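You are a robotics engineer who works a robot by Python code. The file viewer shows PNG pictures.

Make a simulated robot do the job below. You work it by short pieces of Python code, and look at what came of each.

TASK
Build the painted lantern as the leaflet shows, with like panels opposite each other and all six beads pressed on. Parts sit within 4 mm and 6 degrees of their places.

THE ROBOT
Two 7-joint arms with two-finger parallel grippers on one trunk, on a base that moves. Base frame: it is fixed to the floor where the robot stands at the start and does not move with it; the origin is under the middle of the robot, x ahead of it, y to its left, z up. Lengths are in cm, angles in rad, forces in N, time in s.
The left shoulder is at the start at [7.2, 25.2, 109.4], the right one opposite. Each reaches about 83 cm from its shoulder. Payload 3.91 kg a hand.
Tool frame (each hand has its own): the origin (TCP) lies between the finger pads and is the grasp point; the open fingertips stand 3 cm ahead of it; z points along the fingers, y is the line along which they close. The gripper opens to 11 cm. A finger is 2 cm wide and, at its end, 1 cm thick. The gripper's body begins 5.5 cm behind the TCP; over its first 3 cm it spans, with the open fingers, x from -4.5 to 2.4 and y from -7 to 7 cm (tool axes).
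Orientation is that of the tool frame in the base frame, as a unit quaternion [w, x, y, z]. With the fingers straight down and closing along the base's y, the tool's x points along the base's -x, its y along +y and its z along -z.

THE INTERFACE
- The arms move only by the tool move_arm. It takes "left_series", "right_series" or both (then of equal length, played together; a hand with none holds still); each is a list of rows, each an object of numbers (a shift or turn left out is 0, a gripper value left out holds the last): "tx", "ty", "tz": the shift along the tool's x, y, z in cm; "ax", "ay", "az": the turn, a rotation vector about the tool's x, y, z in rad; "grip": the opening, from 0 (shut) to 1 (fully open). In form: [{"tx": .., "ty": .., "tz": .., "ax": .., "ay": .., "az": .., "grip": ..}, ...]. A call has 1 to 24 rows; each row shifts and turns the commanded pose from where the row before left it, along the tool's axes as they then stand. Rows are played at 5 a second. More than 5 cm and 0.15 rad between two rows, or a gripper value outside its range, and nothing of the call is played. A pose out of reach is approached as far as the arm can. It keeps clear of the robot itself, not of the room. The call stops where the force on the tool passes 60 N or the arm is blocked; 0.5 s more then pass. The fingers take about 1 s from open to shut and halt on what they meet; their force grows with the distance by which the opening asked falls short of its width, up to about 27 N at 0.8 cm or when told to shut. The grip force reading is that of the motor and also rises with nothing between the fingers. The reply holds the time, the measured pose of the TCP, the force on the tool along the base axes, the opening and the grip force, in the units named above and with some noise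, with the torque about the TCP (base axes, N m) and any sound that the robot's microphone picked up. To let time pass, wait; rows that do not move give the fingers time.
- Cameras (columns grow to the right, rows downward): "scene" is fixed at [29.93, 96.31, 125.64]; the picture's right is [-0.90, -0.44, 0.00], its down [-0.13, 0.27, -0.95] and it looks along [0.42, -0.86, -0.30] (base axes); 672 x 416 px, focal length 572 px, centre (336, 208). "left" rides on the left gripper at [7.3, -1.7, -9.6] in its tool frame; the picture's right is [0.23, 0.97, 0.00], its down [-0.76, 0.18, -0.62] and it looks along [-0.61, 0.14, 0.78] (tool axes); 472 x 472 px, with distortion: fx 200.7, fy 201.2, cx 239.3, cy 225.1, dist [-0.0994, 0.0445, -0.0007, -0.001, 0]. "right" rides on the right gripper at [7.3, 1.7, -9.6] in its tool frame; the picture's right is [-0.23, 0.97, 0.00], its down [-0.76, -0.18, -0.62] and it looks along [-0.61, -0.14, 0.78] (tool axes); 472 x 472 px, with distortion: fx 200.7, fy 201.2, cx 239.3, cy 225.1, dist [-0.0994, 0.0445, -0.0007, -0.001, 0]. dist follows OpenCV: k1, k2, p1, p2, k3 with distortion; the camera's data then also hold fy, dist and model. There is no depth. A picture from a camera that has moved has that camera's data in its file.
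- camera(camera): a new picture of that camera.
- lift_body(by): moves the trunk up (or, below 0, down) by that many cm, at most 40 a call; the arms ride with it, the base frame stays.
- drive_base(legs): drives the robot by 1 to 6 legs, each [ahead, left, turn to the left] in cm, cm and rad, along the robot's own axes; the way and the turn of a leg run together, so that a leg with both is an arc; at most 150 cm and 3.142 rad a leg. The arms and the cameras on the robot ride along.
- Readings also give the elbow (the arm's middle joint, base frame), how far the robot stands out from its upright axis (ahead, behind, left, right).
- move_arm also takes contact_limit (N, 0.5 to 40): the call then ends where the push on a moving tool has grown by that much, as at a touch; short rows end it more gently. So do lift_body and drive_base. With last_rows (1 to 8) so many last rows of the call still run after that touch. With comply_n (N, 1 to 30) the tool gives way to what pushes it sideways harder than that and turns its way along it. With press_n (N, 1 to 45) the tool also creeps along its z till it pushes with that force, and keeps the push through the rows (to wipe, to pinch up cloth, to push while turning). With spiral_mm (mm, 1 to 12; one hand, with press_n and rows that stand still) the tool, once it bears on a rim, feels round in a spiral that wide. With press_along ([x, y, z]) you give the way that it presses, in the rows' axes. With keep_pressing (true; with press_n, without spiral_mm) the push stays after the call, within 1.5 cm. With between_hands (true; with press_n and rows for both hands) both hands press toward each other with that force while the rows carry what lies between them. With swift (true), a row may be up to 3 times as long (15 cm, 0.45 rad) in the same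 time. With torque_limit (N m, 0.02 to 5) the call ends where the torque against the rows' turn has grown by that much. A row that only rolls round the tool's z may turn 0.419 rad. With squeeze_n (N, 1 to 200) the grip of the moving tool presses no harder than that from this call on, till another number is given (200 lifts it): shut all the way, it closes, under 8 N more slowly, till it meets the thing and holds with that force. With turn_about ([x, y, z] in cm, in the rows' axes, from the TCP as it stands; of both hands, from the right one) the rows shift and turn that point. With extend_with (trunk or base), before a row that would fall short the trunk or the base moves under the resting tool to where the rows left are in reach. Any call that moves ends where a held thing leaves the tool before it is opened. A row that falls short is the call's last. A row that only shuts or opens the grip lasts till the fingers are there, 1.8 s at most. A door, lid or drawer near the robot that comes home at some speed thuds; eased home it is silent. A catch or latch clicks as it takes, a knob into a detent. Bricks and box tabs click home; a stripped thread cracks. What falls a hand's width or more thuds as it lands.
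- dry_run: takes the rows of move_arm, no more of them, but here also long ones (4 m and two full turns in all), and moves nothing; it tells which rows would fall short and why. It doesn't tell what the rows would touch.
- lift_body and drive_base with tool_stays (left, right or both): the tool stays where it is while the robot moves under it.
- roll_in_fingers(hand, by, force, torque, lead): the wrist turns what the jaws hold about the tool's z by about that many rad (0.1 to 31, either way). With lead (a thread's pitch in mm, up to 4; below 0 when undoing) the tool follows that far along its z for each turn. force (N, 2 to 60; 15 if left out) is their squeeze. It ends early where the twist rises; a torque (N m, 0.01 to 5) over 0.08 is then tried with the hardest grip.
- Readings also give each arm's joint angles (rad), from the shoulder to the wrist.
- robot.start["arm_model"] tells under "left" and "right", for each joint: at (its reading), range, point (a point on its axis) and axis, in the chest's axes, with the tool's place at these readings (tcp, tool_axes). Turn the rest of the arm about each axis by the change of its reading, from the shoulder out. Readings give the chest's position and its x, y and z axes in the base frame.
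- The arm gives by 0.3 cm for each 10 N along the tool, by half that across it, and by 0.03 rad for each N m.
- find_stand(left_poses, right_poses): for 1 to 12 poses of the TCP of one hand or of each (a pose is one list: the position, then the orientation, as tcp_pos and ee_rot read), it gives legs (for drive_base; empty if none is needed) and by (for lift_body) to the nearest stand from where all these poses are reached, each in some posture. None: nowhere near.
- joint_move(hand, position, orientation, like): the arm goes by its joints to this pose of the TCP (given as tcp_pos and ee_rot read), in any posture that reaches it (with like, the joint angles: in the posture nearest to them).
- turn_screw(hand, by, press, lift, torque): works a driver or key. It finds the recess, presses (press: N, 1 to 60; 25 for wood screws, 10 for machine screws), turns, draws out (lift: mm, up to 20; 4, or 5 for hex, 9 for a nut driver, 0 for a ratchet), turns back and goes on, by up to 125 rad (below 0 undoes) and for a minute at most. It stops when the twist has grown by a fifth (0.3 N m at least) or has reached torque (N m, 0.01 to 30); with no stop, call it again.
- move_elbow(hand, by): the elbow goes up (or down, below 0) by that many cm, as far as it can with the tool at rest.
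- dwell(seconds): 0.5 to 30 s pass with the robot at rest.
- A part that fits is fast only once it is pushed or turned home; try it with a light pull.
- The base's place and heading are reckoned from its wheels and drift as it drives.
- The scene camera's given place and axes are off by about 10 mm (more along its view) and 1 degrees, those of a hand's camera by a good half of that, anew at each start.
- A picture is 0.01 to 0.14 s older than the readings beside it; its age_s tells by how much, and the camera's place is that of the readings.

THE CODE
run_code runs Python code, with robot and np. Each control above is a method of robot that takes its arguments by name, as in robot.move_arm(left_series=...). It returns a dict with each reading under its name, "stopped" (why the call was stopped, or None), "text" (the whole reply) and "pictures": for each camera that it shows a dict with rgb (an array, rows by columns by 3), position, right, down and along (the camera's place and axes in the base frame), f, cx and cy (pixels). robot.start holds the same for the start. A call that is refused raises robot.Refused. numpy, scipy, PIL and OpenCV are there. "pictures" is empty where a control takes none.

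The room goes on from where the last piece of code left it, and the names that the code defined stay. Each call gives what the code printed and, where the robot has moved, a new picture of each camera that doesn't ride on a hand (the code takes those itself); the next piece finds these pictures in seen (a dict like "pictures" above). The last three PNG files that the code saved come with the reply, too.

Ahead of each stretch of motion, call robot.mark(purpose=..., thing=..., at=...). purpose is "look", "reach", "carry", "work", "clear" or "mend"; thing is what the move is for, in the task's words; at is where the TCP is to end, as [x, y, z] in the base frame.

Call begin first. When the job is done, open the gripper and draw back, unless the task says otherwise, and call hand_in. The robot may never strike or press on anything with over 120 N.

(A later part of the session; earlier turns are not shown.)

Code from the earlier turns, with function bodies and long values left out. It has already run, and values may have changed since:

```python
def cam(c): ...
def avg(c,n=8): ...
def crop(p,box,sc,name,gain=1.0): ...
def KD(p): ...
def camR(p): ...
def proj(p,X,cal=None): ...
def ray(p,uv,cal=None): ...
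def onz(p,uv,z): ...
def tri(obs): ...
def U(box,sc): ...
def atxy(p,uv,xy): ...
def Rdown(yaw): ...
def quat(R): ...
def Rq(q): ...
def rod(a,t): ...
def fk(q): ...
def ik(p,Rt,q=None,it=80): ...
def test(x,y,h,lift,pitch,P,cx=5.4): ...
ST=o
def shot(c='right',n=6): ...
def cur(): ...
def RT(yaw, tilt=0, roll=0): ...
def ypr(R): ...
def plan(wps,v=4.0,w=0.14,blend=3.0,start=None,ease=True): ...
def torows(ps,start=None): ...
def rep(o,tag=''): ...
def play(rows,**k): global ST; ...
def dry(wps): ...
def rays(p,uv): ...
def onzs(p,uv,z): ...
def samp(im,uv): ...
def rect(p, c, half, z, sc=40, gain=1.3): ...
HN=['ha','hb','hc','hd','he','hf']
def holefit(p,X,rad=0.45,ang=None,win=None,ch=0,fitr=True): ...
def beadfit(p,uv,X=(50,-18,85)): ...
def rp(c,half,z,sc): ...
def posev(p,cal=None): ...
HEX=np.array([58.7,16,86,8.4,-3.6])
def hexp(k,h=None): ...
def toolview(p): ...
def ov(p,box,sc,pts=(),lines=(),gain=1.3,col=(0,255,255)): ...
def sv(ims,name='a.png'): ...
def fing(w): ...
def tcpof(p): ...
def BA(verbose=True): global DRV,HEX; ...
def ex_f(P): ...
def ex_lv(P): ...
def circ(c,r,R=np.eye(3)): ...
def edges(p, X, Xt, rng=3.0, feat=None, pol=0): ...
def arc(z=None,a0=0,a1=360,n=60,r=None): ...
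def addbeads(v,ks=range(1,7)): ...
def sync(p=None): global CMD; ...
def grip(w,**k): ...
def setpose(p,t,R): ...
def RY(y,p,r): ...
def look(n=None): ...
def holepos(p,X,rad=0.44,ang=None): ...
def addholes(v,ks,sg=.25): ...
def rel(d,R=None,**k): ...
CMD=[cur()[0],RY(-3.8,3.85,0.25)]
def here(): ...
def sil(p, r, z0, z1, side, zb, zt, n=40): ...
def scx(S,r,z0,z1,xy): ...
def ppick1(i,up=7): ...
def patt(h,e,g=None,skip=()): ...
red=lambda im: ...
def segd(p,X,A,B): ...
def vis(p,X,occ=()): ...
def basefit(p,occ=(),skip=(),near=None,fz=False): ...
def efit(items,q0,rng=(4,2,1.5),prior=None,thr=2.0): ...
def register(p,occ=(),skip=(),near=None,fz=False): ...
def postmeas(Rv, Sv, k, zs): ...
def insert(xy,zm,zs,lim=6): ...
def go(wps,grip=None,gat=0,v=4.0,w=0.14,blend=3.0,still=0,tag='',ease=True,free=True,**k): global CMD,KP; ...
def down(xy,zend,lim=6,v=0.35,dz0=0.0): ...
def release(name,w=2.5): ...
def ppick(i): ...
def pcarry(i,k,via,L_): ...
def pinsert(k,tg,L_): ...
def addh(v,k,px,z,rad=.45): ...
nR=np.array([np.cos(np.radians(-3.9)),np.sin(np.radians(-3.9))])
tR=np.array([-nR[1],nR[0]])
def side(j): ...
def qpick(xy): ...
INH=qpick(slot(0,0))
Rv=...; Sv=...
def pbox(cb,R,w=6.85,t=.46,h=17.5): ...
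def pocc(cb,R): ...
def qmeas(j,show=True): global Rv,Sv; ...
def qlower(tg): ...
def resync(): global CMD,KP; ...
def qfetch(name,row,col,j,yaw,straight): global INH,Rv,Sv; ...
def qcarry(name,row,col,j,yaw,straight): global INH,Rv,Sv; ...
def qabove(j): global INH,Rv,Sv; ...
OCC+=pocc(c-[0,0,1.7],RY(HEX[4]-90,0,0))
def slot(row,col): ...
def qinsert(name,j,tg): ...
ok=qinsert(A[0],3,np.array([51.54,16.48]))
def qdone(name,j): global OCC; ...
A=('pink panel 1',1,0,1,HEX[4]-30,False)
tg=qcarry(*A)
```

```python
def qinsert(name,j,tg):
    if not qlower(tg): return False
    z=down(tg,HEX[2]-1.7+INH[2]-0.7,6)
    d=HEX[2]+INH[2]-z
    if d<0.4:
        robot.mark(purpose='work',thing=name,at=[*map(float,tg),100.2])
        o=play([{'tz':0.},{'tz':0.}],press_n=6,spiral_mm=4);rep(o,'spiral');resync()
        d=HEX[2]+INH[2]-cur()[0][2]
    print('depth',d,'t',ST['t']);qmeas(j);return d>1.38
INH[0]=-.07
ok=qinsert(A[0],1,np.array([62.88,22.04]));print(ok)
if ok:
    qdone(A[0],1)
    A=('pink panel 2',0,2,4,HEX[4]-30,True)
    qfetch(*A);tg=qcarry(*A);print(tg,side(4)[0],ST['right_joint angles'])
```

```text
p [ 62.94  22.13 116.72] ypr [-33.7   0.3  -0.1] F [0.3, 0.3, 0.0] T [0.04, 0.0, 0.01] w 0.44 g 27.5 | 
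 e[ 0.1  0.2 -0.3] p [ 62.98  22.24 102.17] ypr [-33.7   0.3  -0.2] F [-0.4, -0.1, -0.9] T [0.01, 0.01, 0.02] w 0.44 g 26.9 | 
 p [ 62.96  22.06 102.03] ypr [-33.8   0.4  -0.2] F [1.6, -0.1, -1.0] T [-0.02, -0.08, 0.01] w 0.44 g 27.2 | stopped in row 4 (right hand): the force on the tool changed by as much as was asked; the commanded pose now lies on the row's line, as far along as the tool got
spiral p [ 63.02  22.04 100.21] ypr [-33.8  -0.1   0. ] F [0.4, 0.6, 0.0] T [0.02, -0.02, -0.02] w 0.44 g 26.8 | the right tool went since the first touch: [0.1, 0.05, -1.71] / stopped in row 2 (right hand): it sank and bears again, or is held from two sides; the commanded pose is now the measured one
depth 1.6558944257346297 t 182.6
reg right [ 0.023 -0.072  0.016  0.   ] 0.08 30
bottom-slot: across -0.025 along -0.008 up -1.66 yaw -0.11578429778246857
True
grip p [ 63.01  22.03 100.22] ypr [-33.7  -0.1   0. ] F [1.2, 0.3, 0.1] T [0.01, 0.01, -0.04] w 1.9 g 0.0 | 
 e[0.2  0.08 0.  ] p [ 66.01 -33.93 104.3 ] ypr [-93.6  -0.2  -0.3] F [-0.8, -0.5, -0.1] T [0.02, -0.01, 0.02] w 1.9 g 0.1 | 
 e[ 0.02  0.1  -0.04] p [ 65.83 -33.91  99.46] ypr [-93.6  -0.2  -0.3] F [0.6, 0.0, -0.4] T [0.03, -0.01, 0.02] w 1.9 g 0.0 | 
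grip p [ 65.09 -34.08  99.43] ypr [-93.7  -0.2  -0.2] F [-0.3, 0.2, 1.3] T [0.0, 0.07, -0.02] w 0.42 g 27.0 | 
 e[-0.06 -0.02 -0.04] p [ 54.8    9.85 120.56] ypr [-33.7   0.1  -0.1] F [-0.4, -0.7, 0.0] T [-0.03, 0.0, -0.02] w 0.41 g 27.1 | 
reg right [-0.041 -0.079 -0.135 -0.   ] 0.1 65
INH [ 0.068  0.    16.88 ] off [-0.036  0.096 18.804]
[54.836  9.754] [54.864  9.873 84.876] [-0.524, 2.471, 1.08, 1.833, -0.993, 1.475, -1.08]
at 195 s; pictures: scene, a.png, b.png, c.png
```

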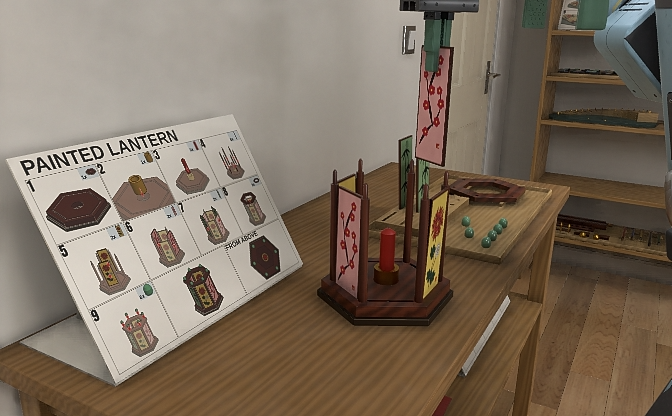

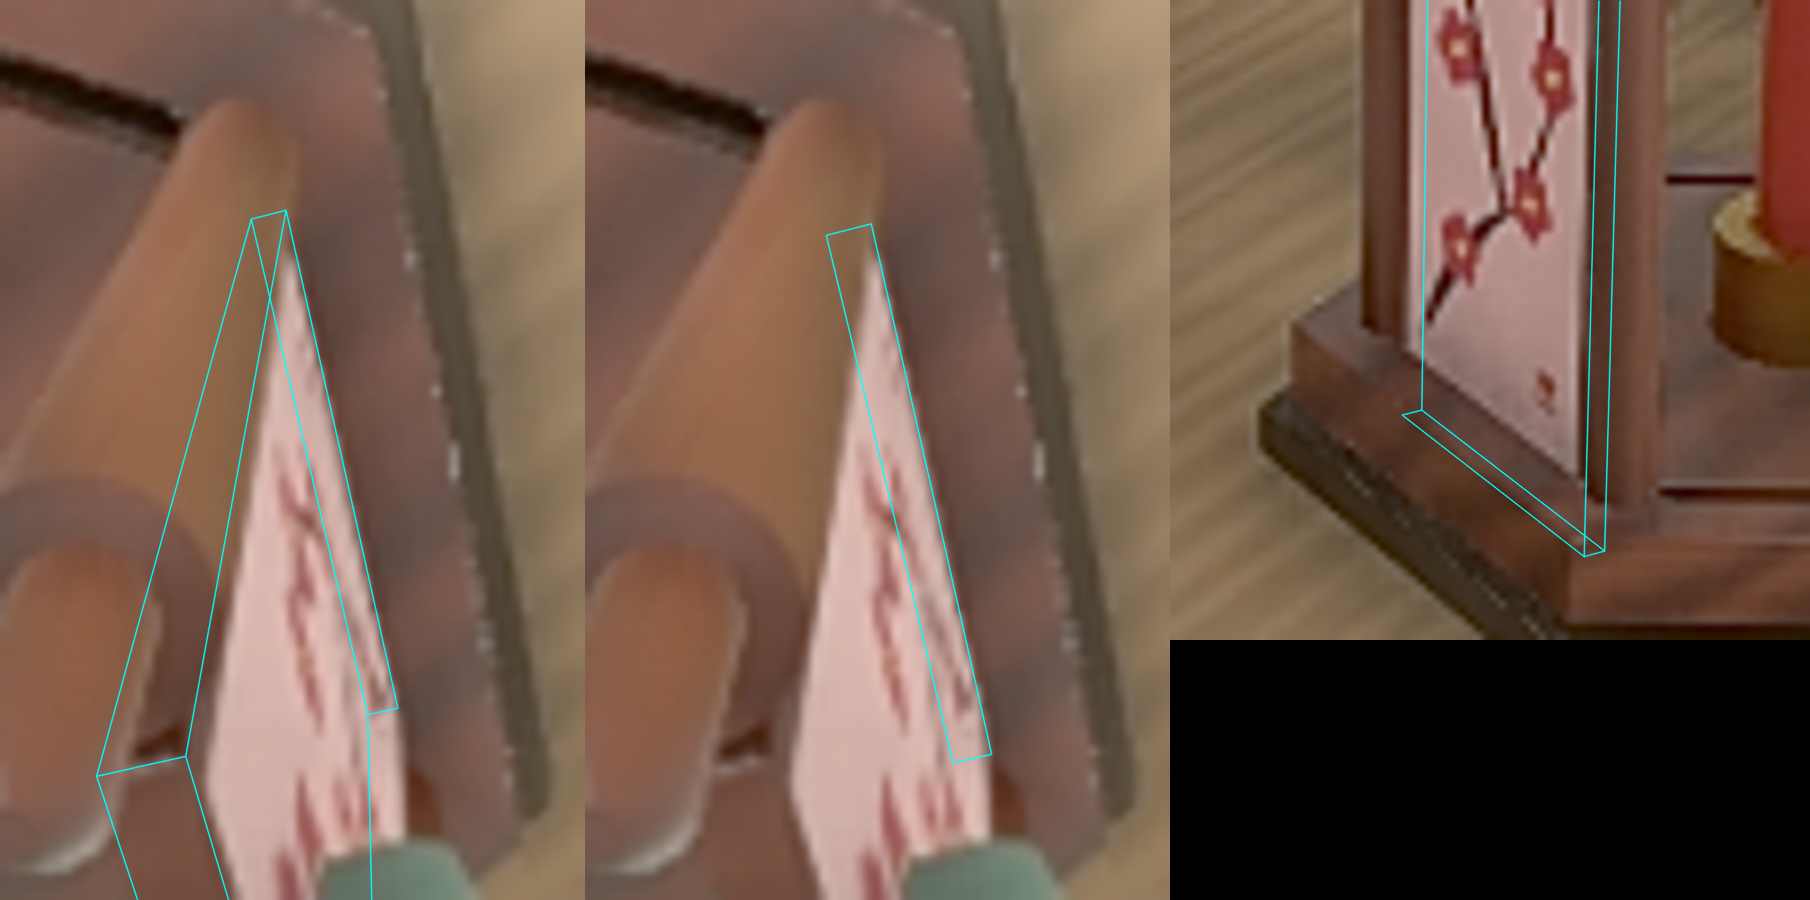

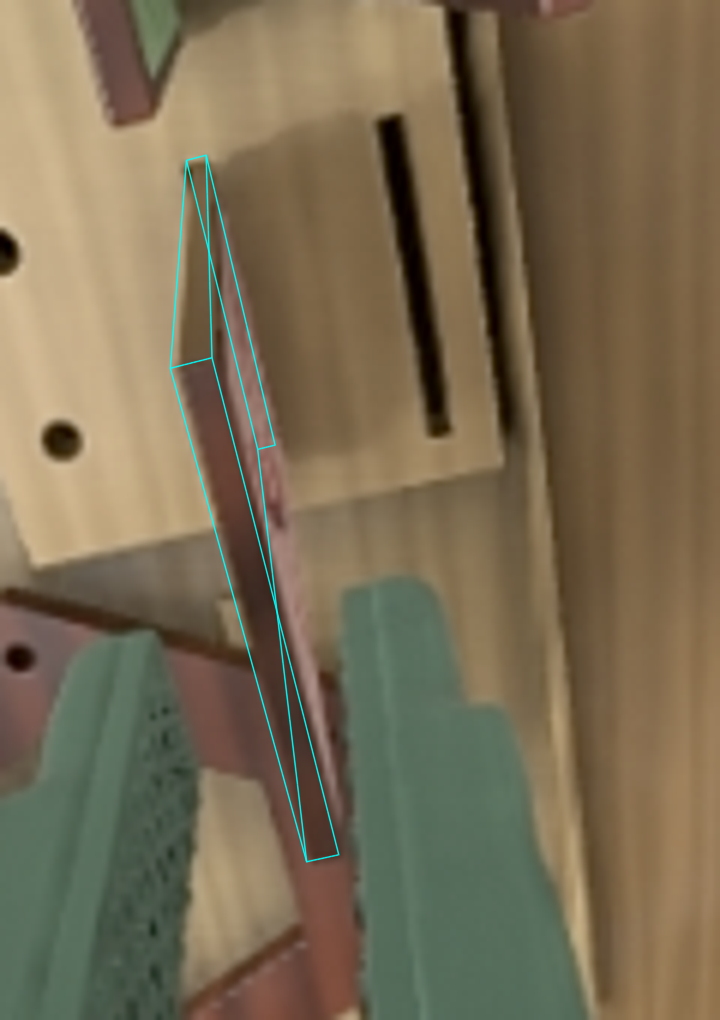

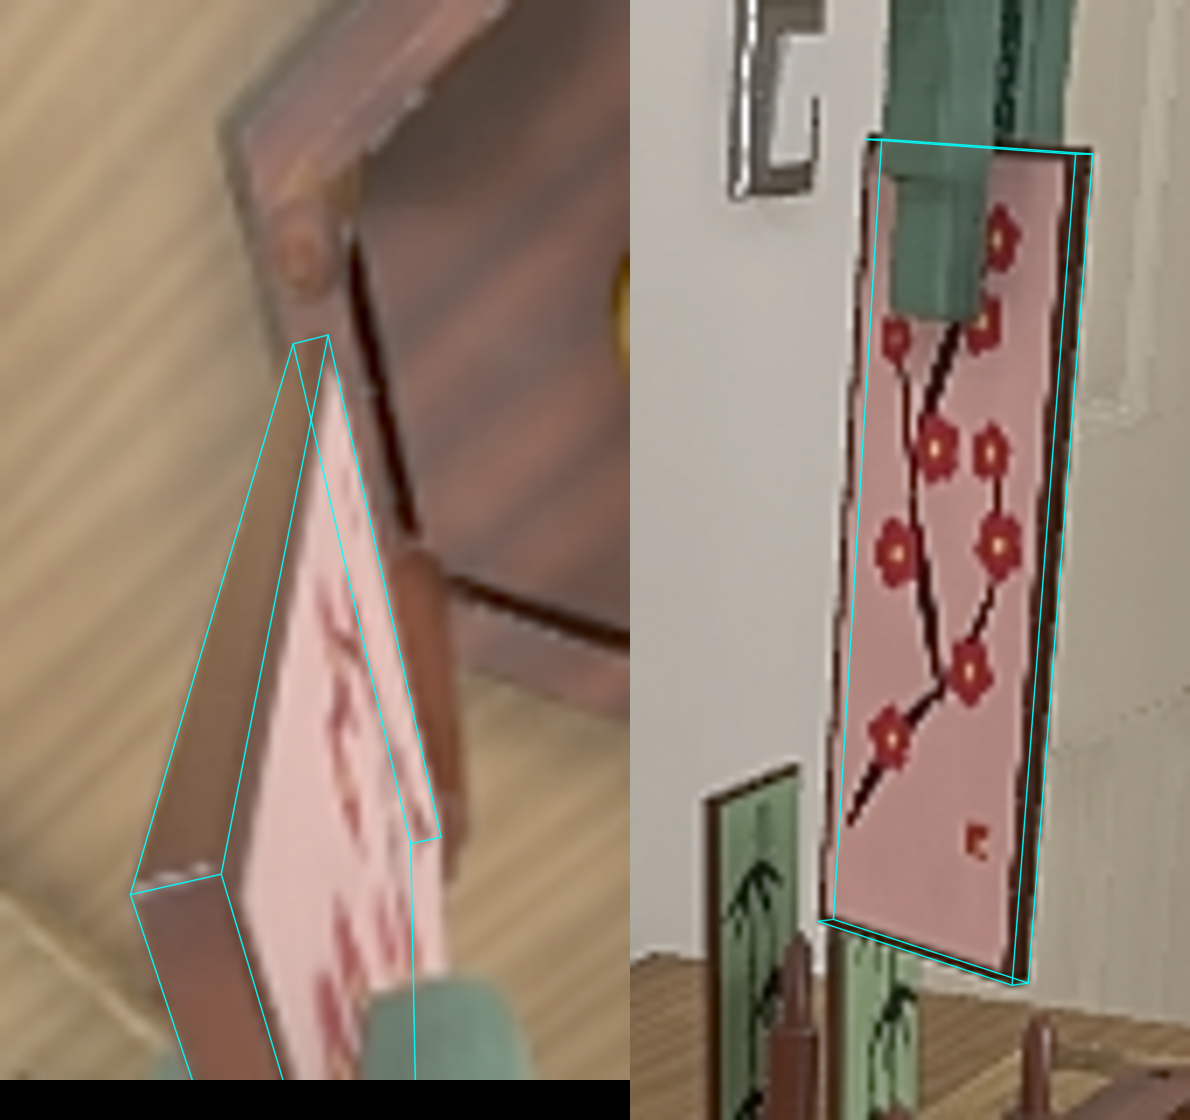

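```python
print(ST['right_elbow'],ST['chest position'])
Rk=CMD[1];c2=side(2)[0];c5=side(5)[0];Rr=RY(-93.9,0,0);Rg=RY(HEX[4]-150,0,0)
dry([([54.85,9.8,100],Rk)])
dry([([54.85,9.8,100],Rk),([54.85,9.8,108.5],Rk),([66,-25,108.5],Rr),([66,-25,99.5],Rr),([66,-25,107],Rr),([60,0,122],RY(-123,0,0)),([c2[0],c2[1],122],Rg),([c2[0],c2[1],100],Rg)])
```

```text
[49.58, -20.35, 140.96] [8.73, 7.47, 123.06]
every row is in reach
right hand would fall short: row 7, 8 (row 7: joint 2 at its end (1 is at the shoulder); short by 7.5 cm and 0.175 rad; another posture of the arm reaches the last pose; with extend_with the robot looks for a place from which the rows are in reach)
at 195 s; pictures: scene
```

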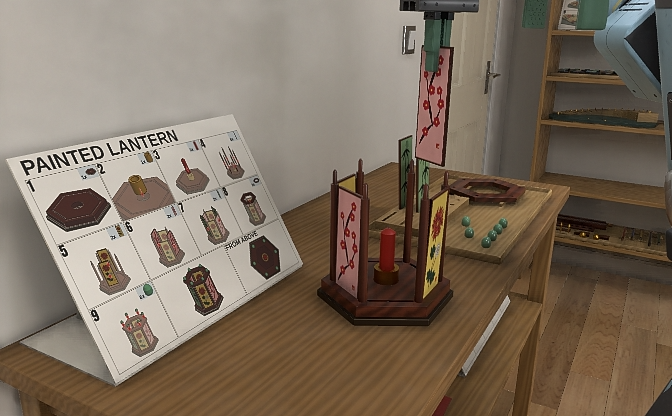

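```python
ok=qinsert(A[0],4,np.array([54.88,9.82]));print(ok)
def chest(): return np.array(ST['chest position']),np.array(ST['chest axes']).T
def fkw(q):
    c,Rc=chest();x,R,ax,pt=fk(np.array(q));return c+Rc@x,Rc@R,c+Rc@pt[3]
def ikw(p,R,q):
    c,Rc=chest();return ik(Rc.T@(np.array(p)-c),Rc.T@R,np.array(q),it=12)[:2]
print(ST['right_joint angles'],ST['right_elbow'])
q=np.array(ST['right_joint angles'])
for p,R in plan([([54.9,9.8,110],None),([66.4,-22,112],Rr)]): q,e=ikw(p,R,q)
print(q,e,fkw(q)[2])
q2,e=ikw([66.44,-24.8,110],Rr,[2.0,1.5,-1.7,1.8,-1.54,1.58,-0.8]);print(q2,e)
for u_ in np.linspace(0,1,7): x,R,el=fkw(q+(q2-q)*u_);print(x,ypr(R),el)
```

```text
p [ 54.72   9.81 116.94] ypr [-33.7  -0.   -0. ] F [0.2, 0.1, -0.6] T [-0.01, 0.01, 0.01] w 0.41 g 27.3 | 
 e[ 0.07 -0.04 -0.03] p [ 54.95   9.78 102.33] ypr [-33.7  -0.   -0. ] F [0.3, 0.2, -0.7] T [0.02, 0.03, 0.0] w 0.41 g 26.3 | 
 p [ 54.9    9.87 100.15] ypr [-33.7   0.1  -0.1] F [-0.2, -0.6, 0.4] T [0.01, -0.06, 0.0] w 0.41 g 27.2 | stopped in row 8 (right hand): the force on the tool changed by as much as was asked; the commanded pose now lies on the row's line, as far along as the tool got
depth 1.605953425816793 t 201.3
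reg right [ 0.112  0.078 -0.033 -0.   ] 0.07 31
bottom-slot: across 0.067 along -0.060 up -1.61 yaw 0.04245543608863045
True
[-0.826, 2.499, 0.869, 1.977, -1.354, 1.068, -0.918] [53.82, -17.3, 133.25]
[ 0.046  1.772  0.313  1.749 -1.363  1.613 -0.775] 5.714487756784192e-16 [ 41.548 -40.199 129.08 ]
[ 2.048  1.552 -1.579  1.736 -1.535  1.762 -0.825] 4.324572327985442e-16
[ 66.402 -22.    112.001] [-93.9  -0.   -0. ] [ 41.548 -40.199 129.08 ]
[ 65.904 -24.956 111.86 ] [-97.042  -0.161  -0.265] [ 39.9   -41.542 128.096]
[ 65.439 -26.656 111.099] [-98.802  -0.939   0.169] [ 38.941 -42.391 126.577]
[ 65.236 -27.132 110.154] [-99.063  -1.759   0.819] [ 38.736 -42.701 124.955]
[ 65.379 -26.668 109.466] [-98.003  -2.119   1.199] [ 39.192 -42.527 123.643]
[ 65.821 -25.719 109.363] [-96.066  -1.615   0.967] [ 40.079 -42.012 122.954]
[ 66.442 -24.8   110.001] [-93.9  -0.   -0. ] [ 41.081 -41.355 123.05 ]
at 201 s; pictures: scene, a.png
```

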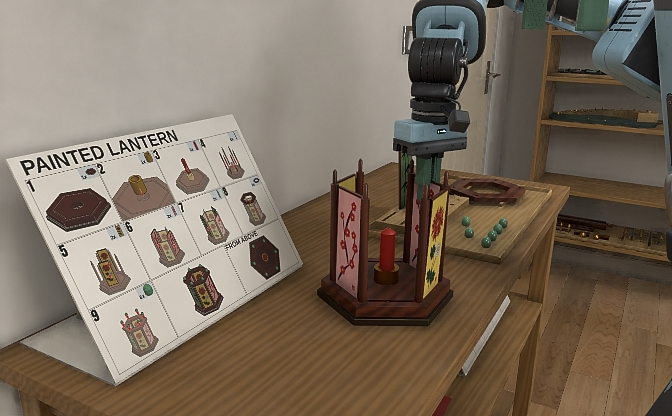

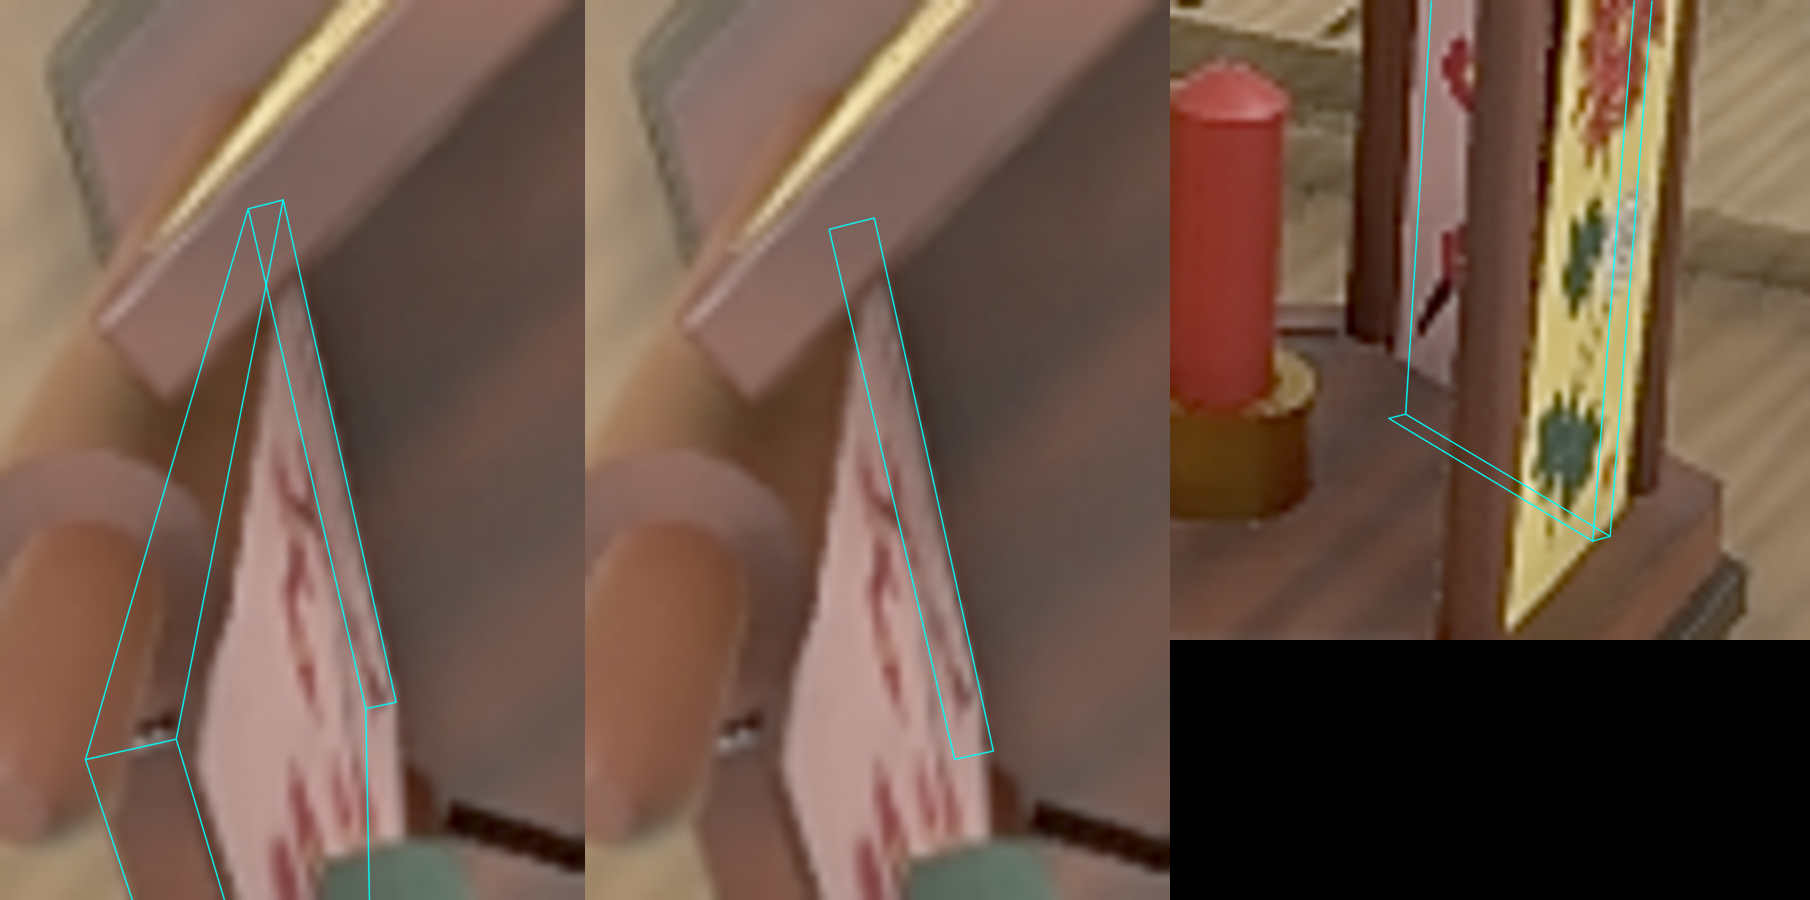

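```python
qdone(A[0],4)
A=('green panel 1',0,1,2,HEX[4]-150,False)
xy=slot(0,1)+nR*.8;robot.mark(purpose='reach',thing=A[0],at=[*map(float,slot(0,1)),99.5]);p=CMD[0]
go([([p[0],p[1],109],None),([66,-20,113],Rr)],blend=2)
q=np.array(ST['right_joint angles']);print(q,ST['right_elbow'])
tr=[fkw(q+(q2-q)*u_)[0] for u_ in np.linspace(0,1,9)];print(np.array(tr))
if q[0]<1.3 and min(t[2] for t in tr)>107:
    ST=robot.joint_move(hand='right',position=[float(xy[0]),float(xy[1]),110.],orientation=quat(Rr),like=[float(x) for x in q2]);rep(ST);CMD=[np.r_[xy,110.],Rr];KP=.005
    print(ST['right_joint angles'],ST['right_elbow'])
dry([([66,-25,99.5],Rr),([66,-25,107],Rr),([60,0,122],RY(-123,0,0)),([c2[0],c2[1],122],Rg),([c2[0],c2[1],100],Rg)])
```

```text
grip p [ 54.88   9.86 100.15] ypr [-33.7   0.1  -0.1] F [-0.6, -0.8, -0.3] T [0.03, -0.03, -0.02] w 1.9 g 0.1 | 
 e[-0.13  0.   -0.17] p [ 65.87 -20.   112.83] ypr [-94.   -0.4  -0.2] F [-0.2, 0.6, -0.5] T [-0.02, -0.01, 0.0] w 1.9 g 0.1 | 
[-0.265  1.719  0.714  1.785 -1.407  1.7   -0.696] [42.38, -40.11, 127.06]
[[ 65.902 -20.123 112.83 ]
 [ 65.821 -22.427 112.929]
 [ 65.644 -24.246 112.615]
 [ 65.483 -25.464 112.   ]
 [ 65.423 -26.065 111.252]
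 [ 65.51  -26.127 110.552]
 [ 65.75  -25.814 110.059]
 [ 66.115 -25.337 109.883]
 [ 66.556 -24.926 110.074]]
 p [ 66.42 -24.66 109.91] ypr [-93.7   0.1  -0.1] F [0.1, 1.0, -0.9] T [-0.01, -0.02, -0.01] w 1.9 g 0.0 | 
[1.304, 1.543, -0.829, 1.74, -1.553, 1.777, -0.82] [41.39, -41.07, 122.62]
every row is in reach
at 211 s; pictures: scene
```

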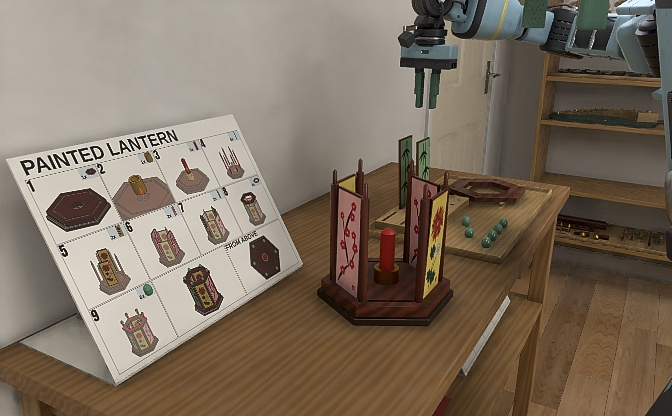

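```python
def reach_ok(w):
    t=robot.dry_run(right_series=torows([(np.array(p,float),R) for p,R in w]))['text']
    if 'every row' not in t: print(t)
    return 'every row' in t
def qcarry(name,row,col,j,yaw,straight):
    global INH,Rv,Sv
    xy=slot(row,col)
    go([([*(xy+nR*.8),99.5],None)],v=2.5)
    ps=plan([([*xy,99.5],None)],v=.45,ease=False);o=play(torows(ps)+[{'grip':0.}]);CMD[0]=ps[-1][0];rep(o,'grip')
    assert 0.2<o['right_gripper_width']<0.7
    t,R=cur();INH=R.T@(np.r_[xy,82.5]-t);INH[1]=0
    c,n=side(j);robot.mark(purpose='carry',thing=name,at=[c[0],c[1],100.2]);p=CMD[0];Rt=RY(yaw,0,0)
    w=[([p[0],p[1],106],CMD[1]),([.5*p[0]+.5*c[0],-1,121.8],RY((yaw-93.9)/2,0,0)),([c[0],c[1],122.2],Rt)]
    assert reach_ok(w+[([c[0],c[1],100],Rt)])
    o=go(w+[([c[0],c[1],120.6],None)],blend=2);assert not o['stopped']
    return qabove(j)
go([([*xy,104.3],None)])
tg=qcarry(*A);print(tg,side(2)[0],ST['right_joint angles'])
```

```text
e[-0.09  0.1  -0.15] p [ 66.35 -24.69 104.15] ypr [-93.8   0.2  -0. ] F [0.2, 0.1, -0.4] T [-0.01, -0.01, 0.02] w 1.9 g 0.1 | 
 e[-0.11 -0.02  0.1 ] p [ 66.33 -24.81  99.6 ] ypr [-93.8   0.1  -0.1] F [0.0, 0.3, -0.3] T [-0.02, -0.03, -0.02] w 1.9 g 0.0 | 
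grip p [ 65.69 -24.66  99.48] ypr [-93.8   0.1  -0.1] F [-0.1, 0.6, -0.4] T [0.03, 0.0, -0.03] w 0.43 g 27.1 | 
 e[-0.18 -0.    0.08] p [ 55.51  22.58 120.68] ypr [-153.8   -0.1   -0. ] F [0.4, 1.1, 0.1] T [-0.02, 0.01, 0.0] w 0.42 g 27.4 | 
reg right [ 2.242  1.372  1.93  -0.   ] 0.23 15
INH [-0.058  0.    16.98 ] off [-2.223 -1.435 18.824]
[57.733 24.015] [55.692 22.585 84.876] [2.19, 0.367, -1.562, 1.44, -1.265, 1.744, 1.133]
at 218 s; pictures: scene, c.png
```

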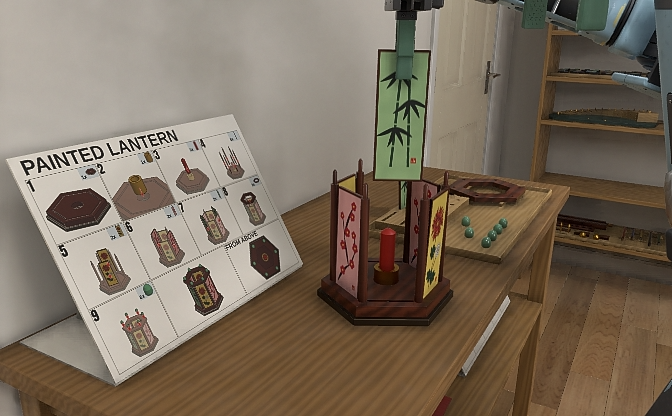

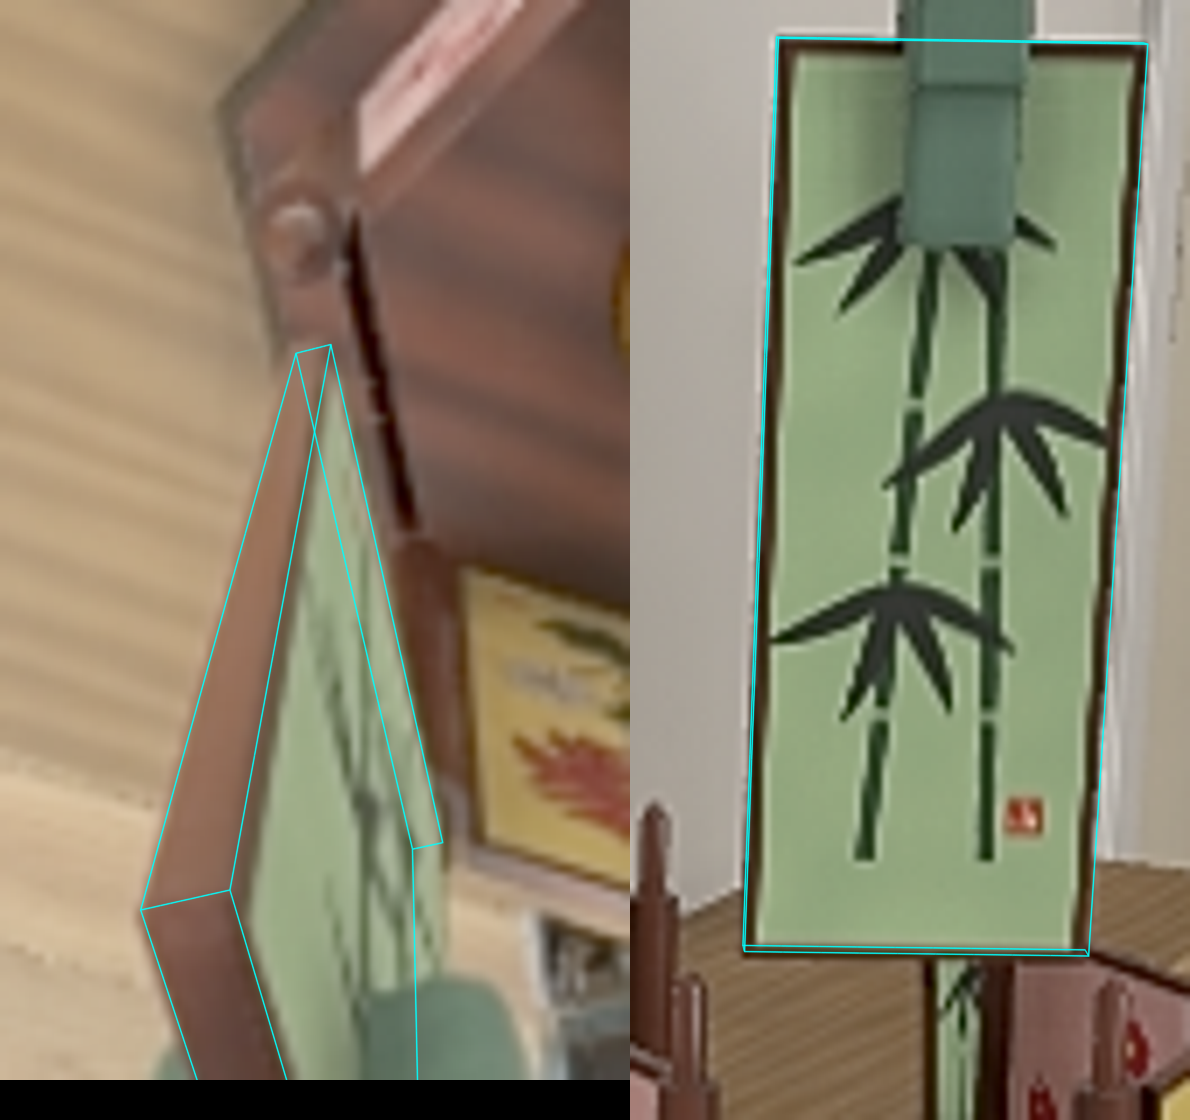

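```python
def qmeas(j):
    global Rv,Sv
    Rv=look();Sv=shot('scene',4);t,R=cur();cb=t+R@INH;c,n=side(j)
    d=cb-c;print('bottom-slot: across %.3f along %.3f up %.2f'%(d@n,d@[-n[1],n[0],0],d[2]))
    sv([ov(Rv,(100,30,400,290),3,gain=1.6),ov(Sv,(310,140,470,330),4,gain=1.4)])
def qabove(j):
    global Rv,Sv
    c,n=side(j);Rv=look();Sv=shot('scene',6);t,R=cur();cb=t+R@INH
    q=proj(Sv,cb)[0].astype(int)
    sv([ov(Rv,(195,70,265,190),9,lines=pbox(cb,R)+[pbox(c,R,6.96,.56)[0][:5]],gain=1.6),ov(Sv,(q[0]-40,max(0,q[1]-135),q[0]+40,q[1]+25),7,lines=pbox(cb,R))],'c.png')
    print('INH',INH);return (c-R@INH)[:2]
INH[0]=-.04;tg=(side(2)[0]-cur()[1]@INH)[:2];print(tg)
ok=qinsert(A[0],2,tg);print(ok)
if ok:
    qdone(A[0],2)
    A=('green panel 2',1,1,5,HEX[4]-150,False)
    qfetch(*A);tg=qcarry(*A);print(tg,side(5)[0],ST['right_joint angles'])
```

```text
[55.695 22.595]
 p [ 55.77  22.6  116.93] ypr [-153.8   -0.1   -0. ] F [-0.1, -0.2, -1.3] T [-0.04, 0.04, 0.01] w 0.42 g 26.9 | 
 e[ 0.03 -0.09 -0.05] p [ 55.72  22.5  102.41] ypr [-153.8   -0.1   -0. ] F [-0.3, -0.5, -0.4] T [-0.04, 0.02, -0.03] w 0.42 g 26.6 | 
 p [ 55.85  22.55 102.02] ypr [-153.8   -0.1   -0. ] F [-0.3, -0.5, 0.2] T [0.01, 0.06, -0.03] w 0.42 g 26.9 | stopped in row 4 (right hand): the force on the tool changed by as much as was asked; the commanded pose now lies on the row's line, as far along as the tool got
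spiral p [ 55.97  22.41 100.17] ypr [-153.7   -0.8    0.8] F [-1.1, 2.6, 5.7] T [0.46, 0.02, -0.15] w 0.43 g 27.1 | the right tool went since the first touch: [0.2, -0.24, -0.07]
depth 1.685991706701543 t 241.6
bottom-slot: across -0.054 along -0.359 up -1.68
True
grip p [ 55.87  22.14 100.11] ypr [-153.6   -0.8    1. ] F [1.0, -0.9, 0.8] T [0.02, -0.01, -0.02] w 1.9 g 0.0 | 
 e[ 0.21 -0.15  0.36] p [ 70.86 -25.23 104.66] ypr [-93.6   1.2   0. ] F [-0.4, -0.7, 0.6] T [0.0, -0.01, -0.04] w 1.9 g 0.0 | 
 e[ 0.21 -0.04  0.16] p [ 70.86 -25.12  99.66] ypr [-93.6   1.    0.1] F [0.3, -0.3, 0.3] T [0.0, 0.02, 0.01] w 1.9 g 0.0 | 
grip p [ 69.63 -25.05  99.59] ypr [-93.8   1.2   0.2] F [0.5, 0.5, 1.4] T [0.0, -0.04, -0.02] w 0.45 g 27.3 | 
 e[-0.12  0.27 -0.32] p [ 62.08   9.66 120.28] ypr [-153.4    0.9   -1. ] F [-0.1, -0.3, -0.6] T [-0.04, 0.02, 0.01] w 0.44 g 26.5 | 
INH [ 0.404  0.    17.084]
[61.963  9.594] [62.203  9.395 84.876] [2.25, 0.705, -1.66, 1.578, -1.255, 1.765, 0.915]
at 252 s; pictures: scene, a.png, b.png, c.png
```

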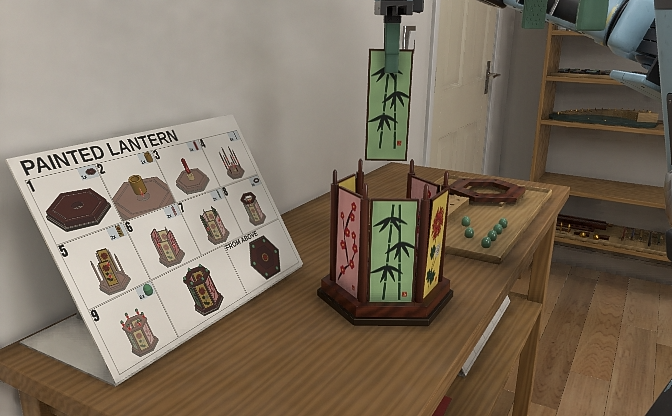

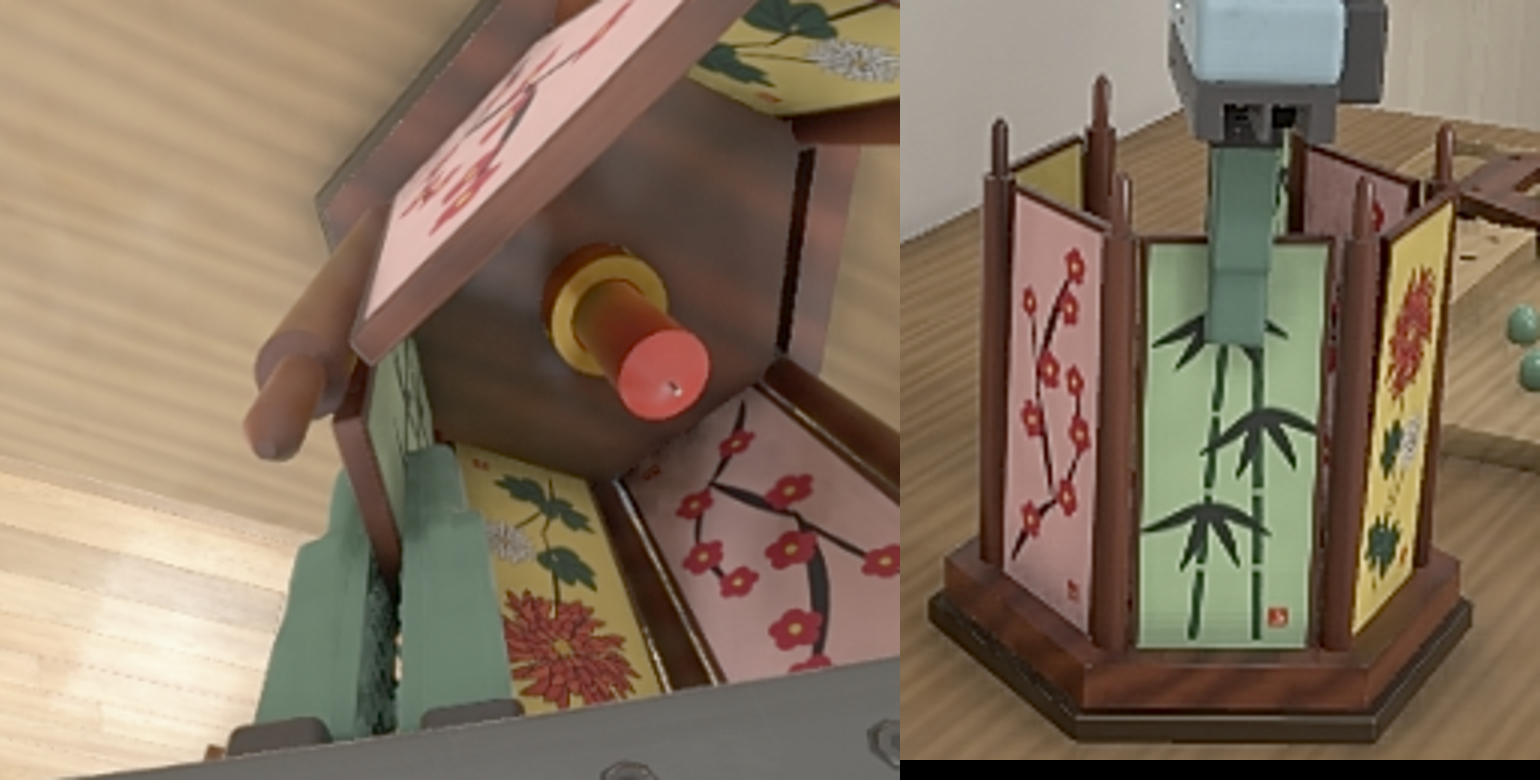

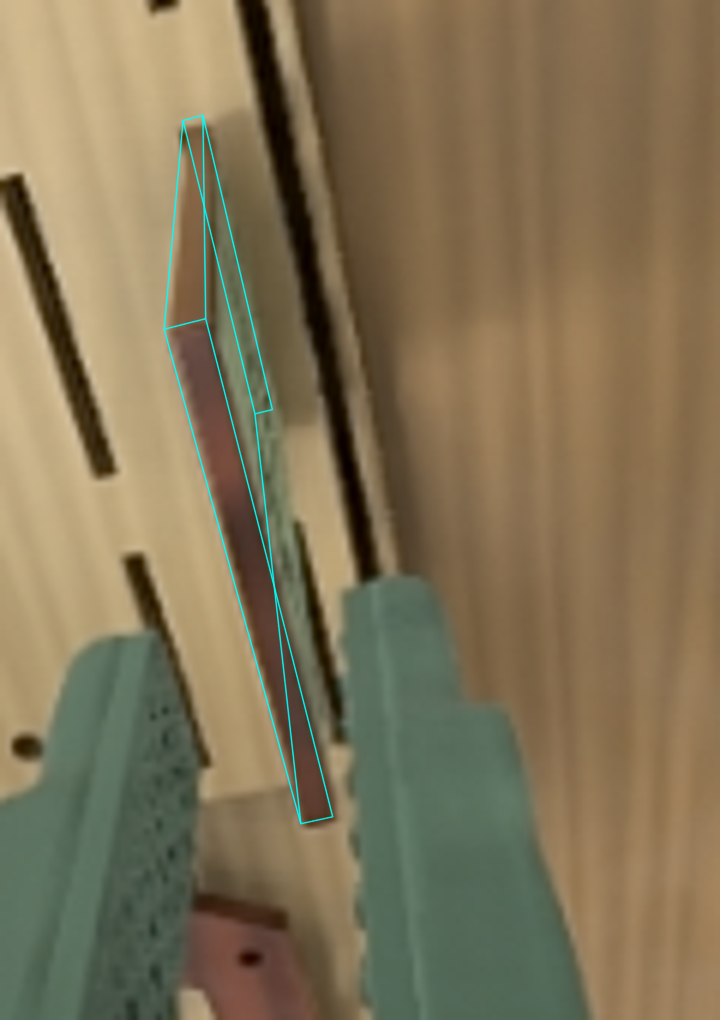

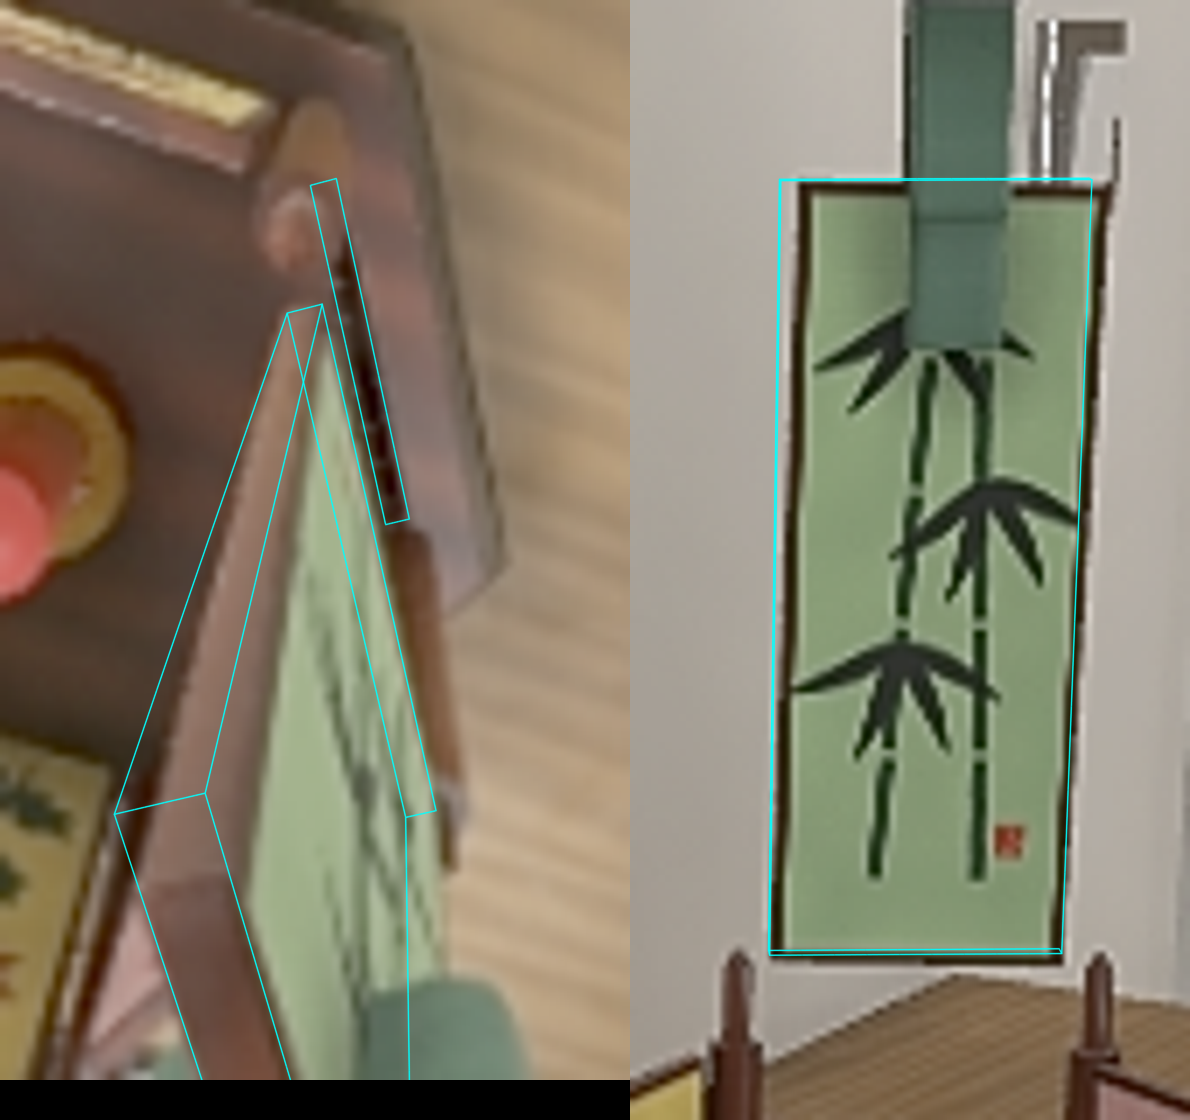

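```python
CMD[1]=cur()[1];Rt=RY(HEX[4]-150,1.2,0);INH[0]=.39
tg=(side(5)[0]-Rt@INH)[:2];print(tg)
go([([*tg,118.7],Rt)],v=0.8)
R=cur()[1];tg=(side(5)[0]-R@INH)[:2];print(tg)
ok=qinsert(A[0],5,tg);print(ok)
```

```text
[62.174  9.38 ]
 e[-0.01  0.04 -0.22] p [ 62.16   9.42 118.48] ypr [-153.8    0.9    0.1] F [-0.2, 0.6, -0.8] T [-0.04, 0.01, 0.01] w 0.44 g 26.5 | 
[62.112  9.318]
 p [ 62.29   9.37 116.85] ypr [-153.8    0.9    0.1] F [0.2, -0.2, 0.5] T [0.01, 0.02, -0.01] w 0.44 g 26.8 | 
 e[ 0.13  0.17 -0.16] p [ 62.24   9.49 102.4 ] ypr [-153.8    0.9    0.1] F [-0.2, 0.0, -0.2] T [0.0, 0.01, 0.03] w 0.44 g 27.1 | 
 p [ 62.09   9.45 102.18] ypr [-153.8    0.9    0.1] F [1.1, 0.0, 0.5] T [0.0, 0.02, 0.02] w 0.44 g 26.7 | stopped in row 3 (right hand): the force on the tool changed by as much as was asked; the commanded pose now lies on the row's line, as far along as the tool got
spiral p [ 62.06   9.31 100.32] ypr [-153.6    0.7    0.2] F [0.4, -0.3, -1.1] T [-0.01, 0.01, 0.0] w 0.44 g 27.0 | the right tool went since the first touch: [-0.01, -0.18, -1.79] / stopped in row 2 (right hand): it sank and bears again, or is held from two sides; the commanded pose is now the measured one
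depth 1.6403657073424398 t 264.6
bottom-slot: across -0.034 along 0.024 up -1.64
True
at 265 s; pictures: scene, a.png
```

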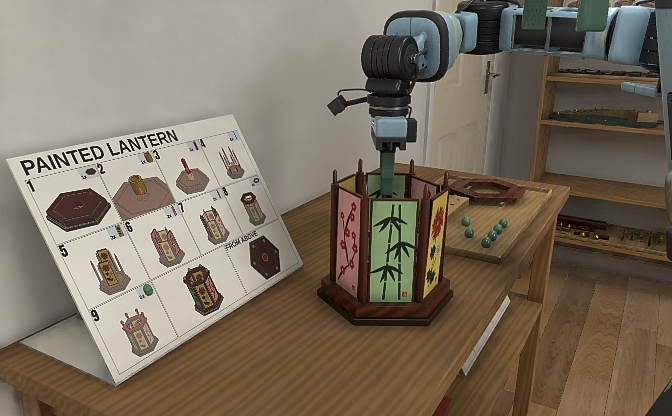

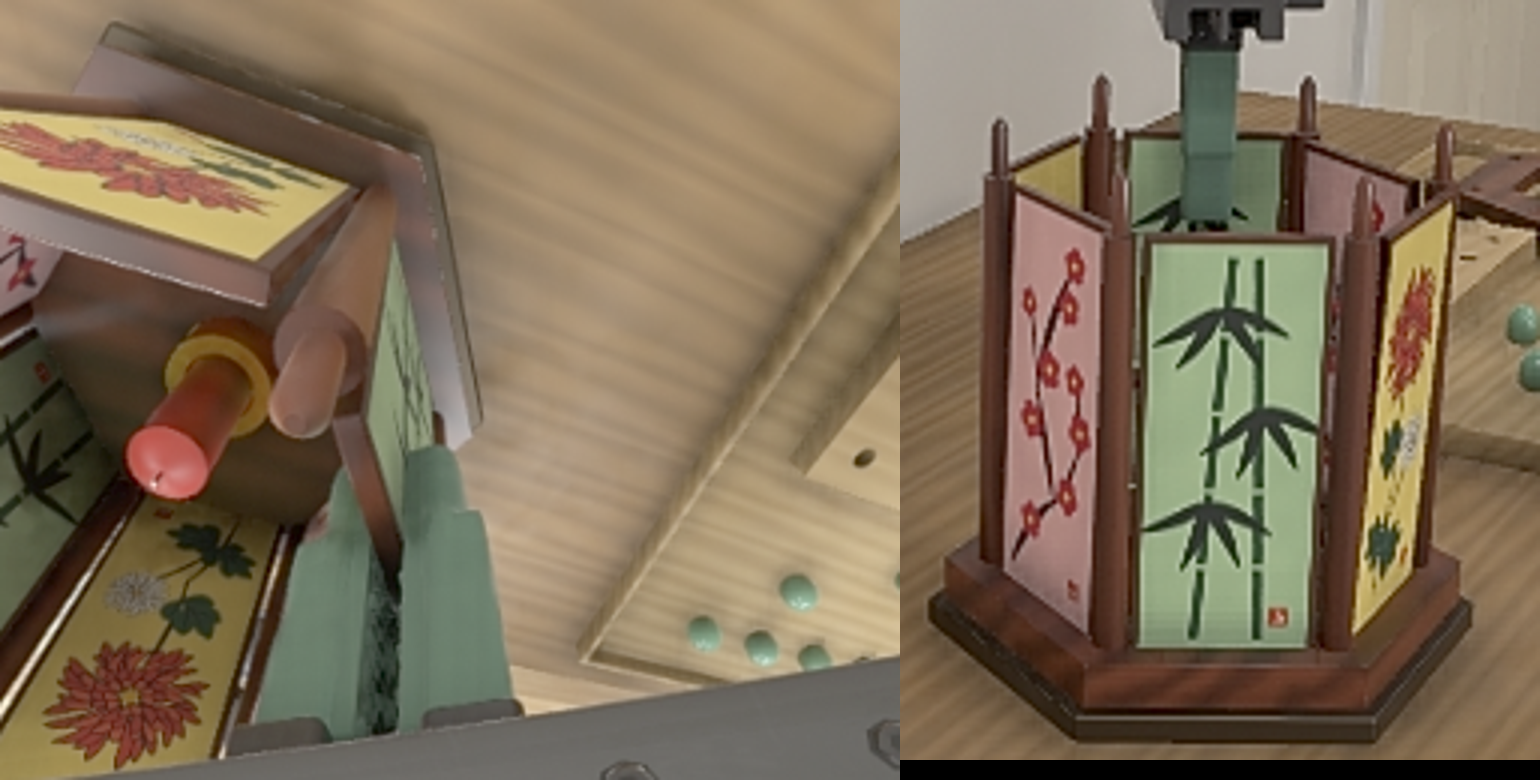

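```python
qdone(A[0],5)
robot.mark(purpose='reach',thing='top ring',at=[49,-48.3,86]);p=CMD[0]
go([([p[0],p[1],107],None),([p[0]-1.5,p[1]-1,116],RY(-125,0,0))],blend=2)
R12=look();S12=shot('scene',10);L12=shot('left',10);setpose(L12,ST['left_tcp_pos'],Rq(ST['left_ee_rot']))
def ptop(j,z=100.7):
    c,n=side(j);return pbox(np.r_[c[:2],z],RY(HEX[4]+60*j-90,0,0))[0][:5]
ls=[ptop(j) for j in range(6)]+[[hexp(k)+[0,0,16],hexp(k)+[0,0,18.4]] for k in HN]
sv(ov(R12,(0,0,300,220),5.5,lines=ls,gain=1.5));sv([ov(S12,(310,140,470,330),6,lines=ls),ov(L12,(0,50,150,210),6,lines=ls)],'b.png')
```

```text
grip p [ 62.05   9.31 100.34] ypr [-153.6    0.7    0.2] F [0.2, -1.3, -0.1] T [0.0, 0.0, -0.02] w 1.93 g 0.0 | 
 e[ 0.31 -0.32 -0.09] p [ 60.87   7.99 115.91] ypr [-124.8   -0.1    0.4] F [0.7, -0.8, -0.3] T [-0.01, -0.04, -0.03] w 1.93 g 0.1 |
at 267 s; pictures: scene, a.png, b.png
```

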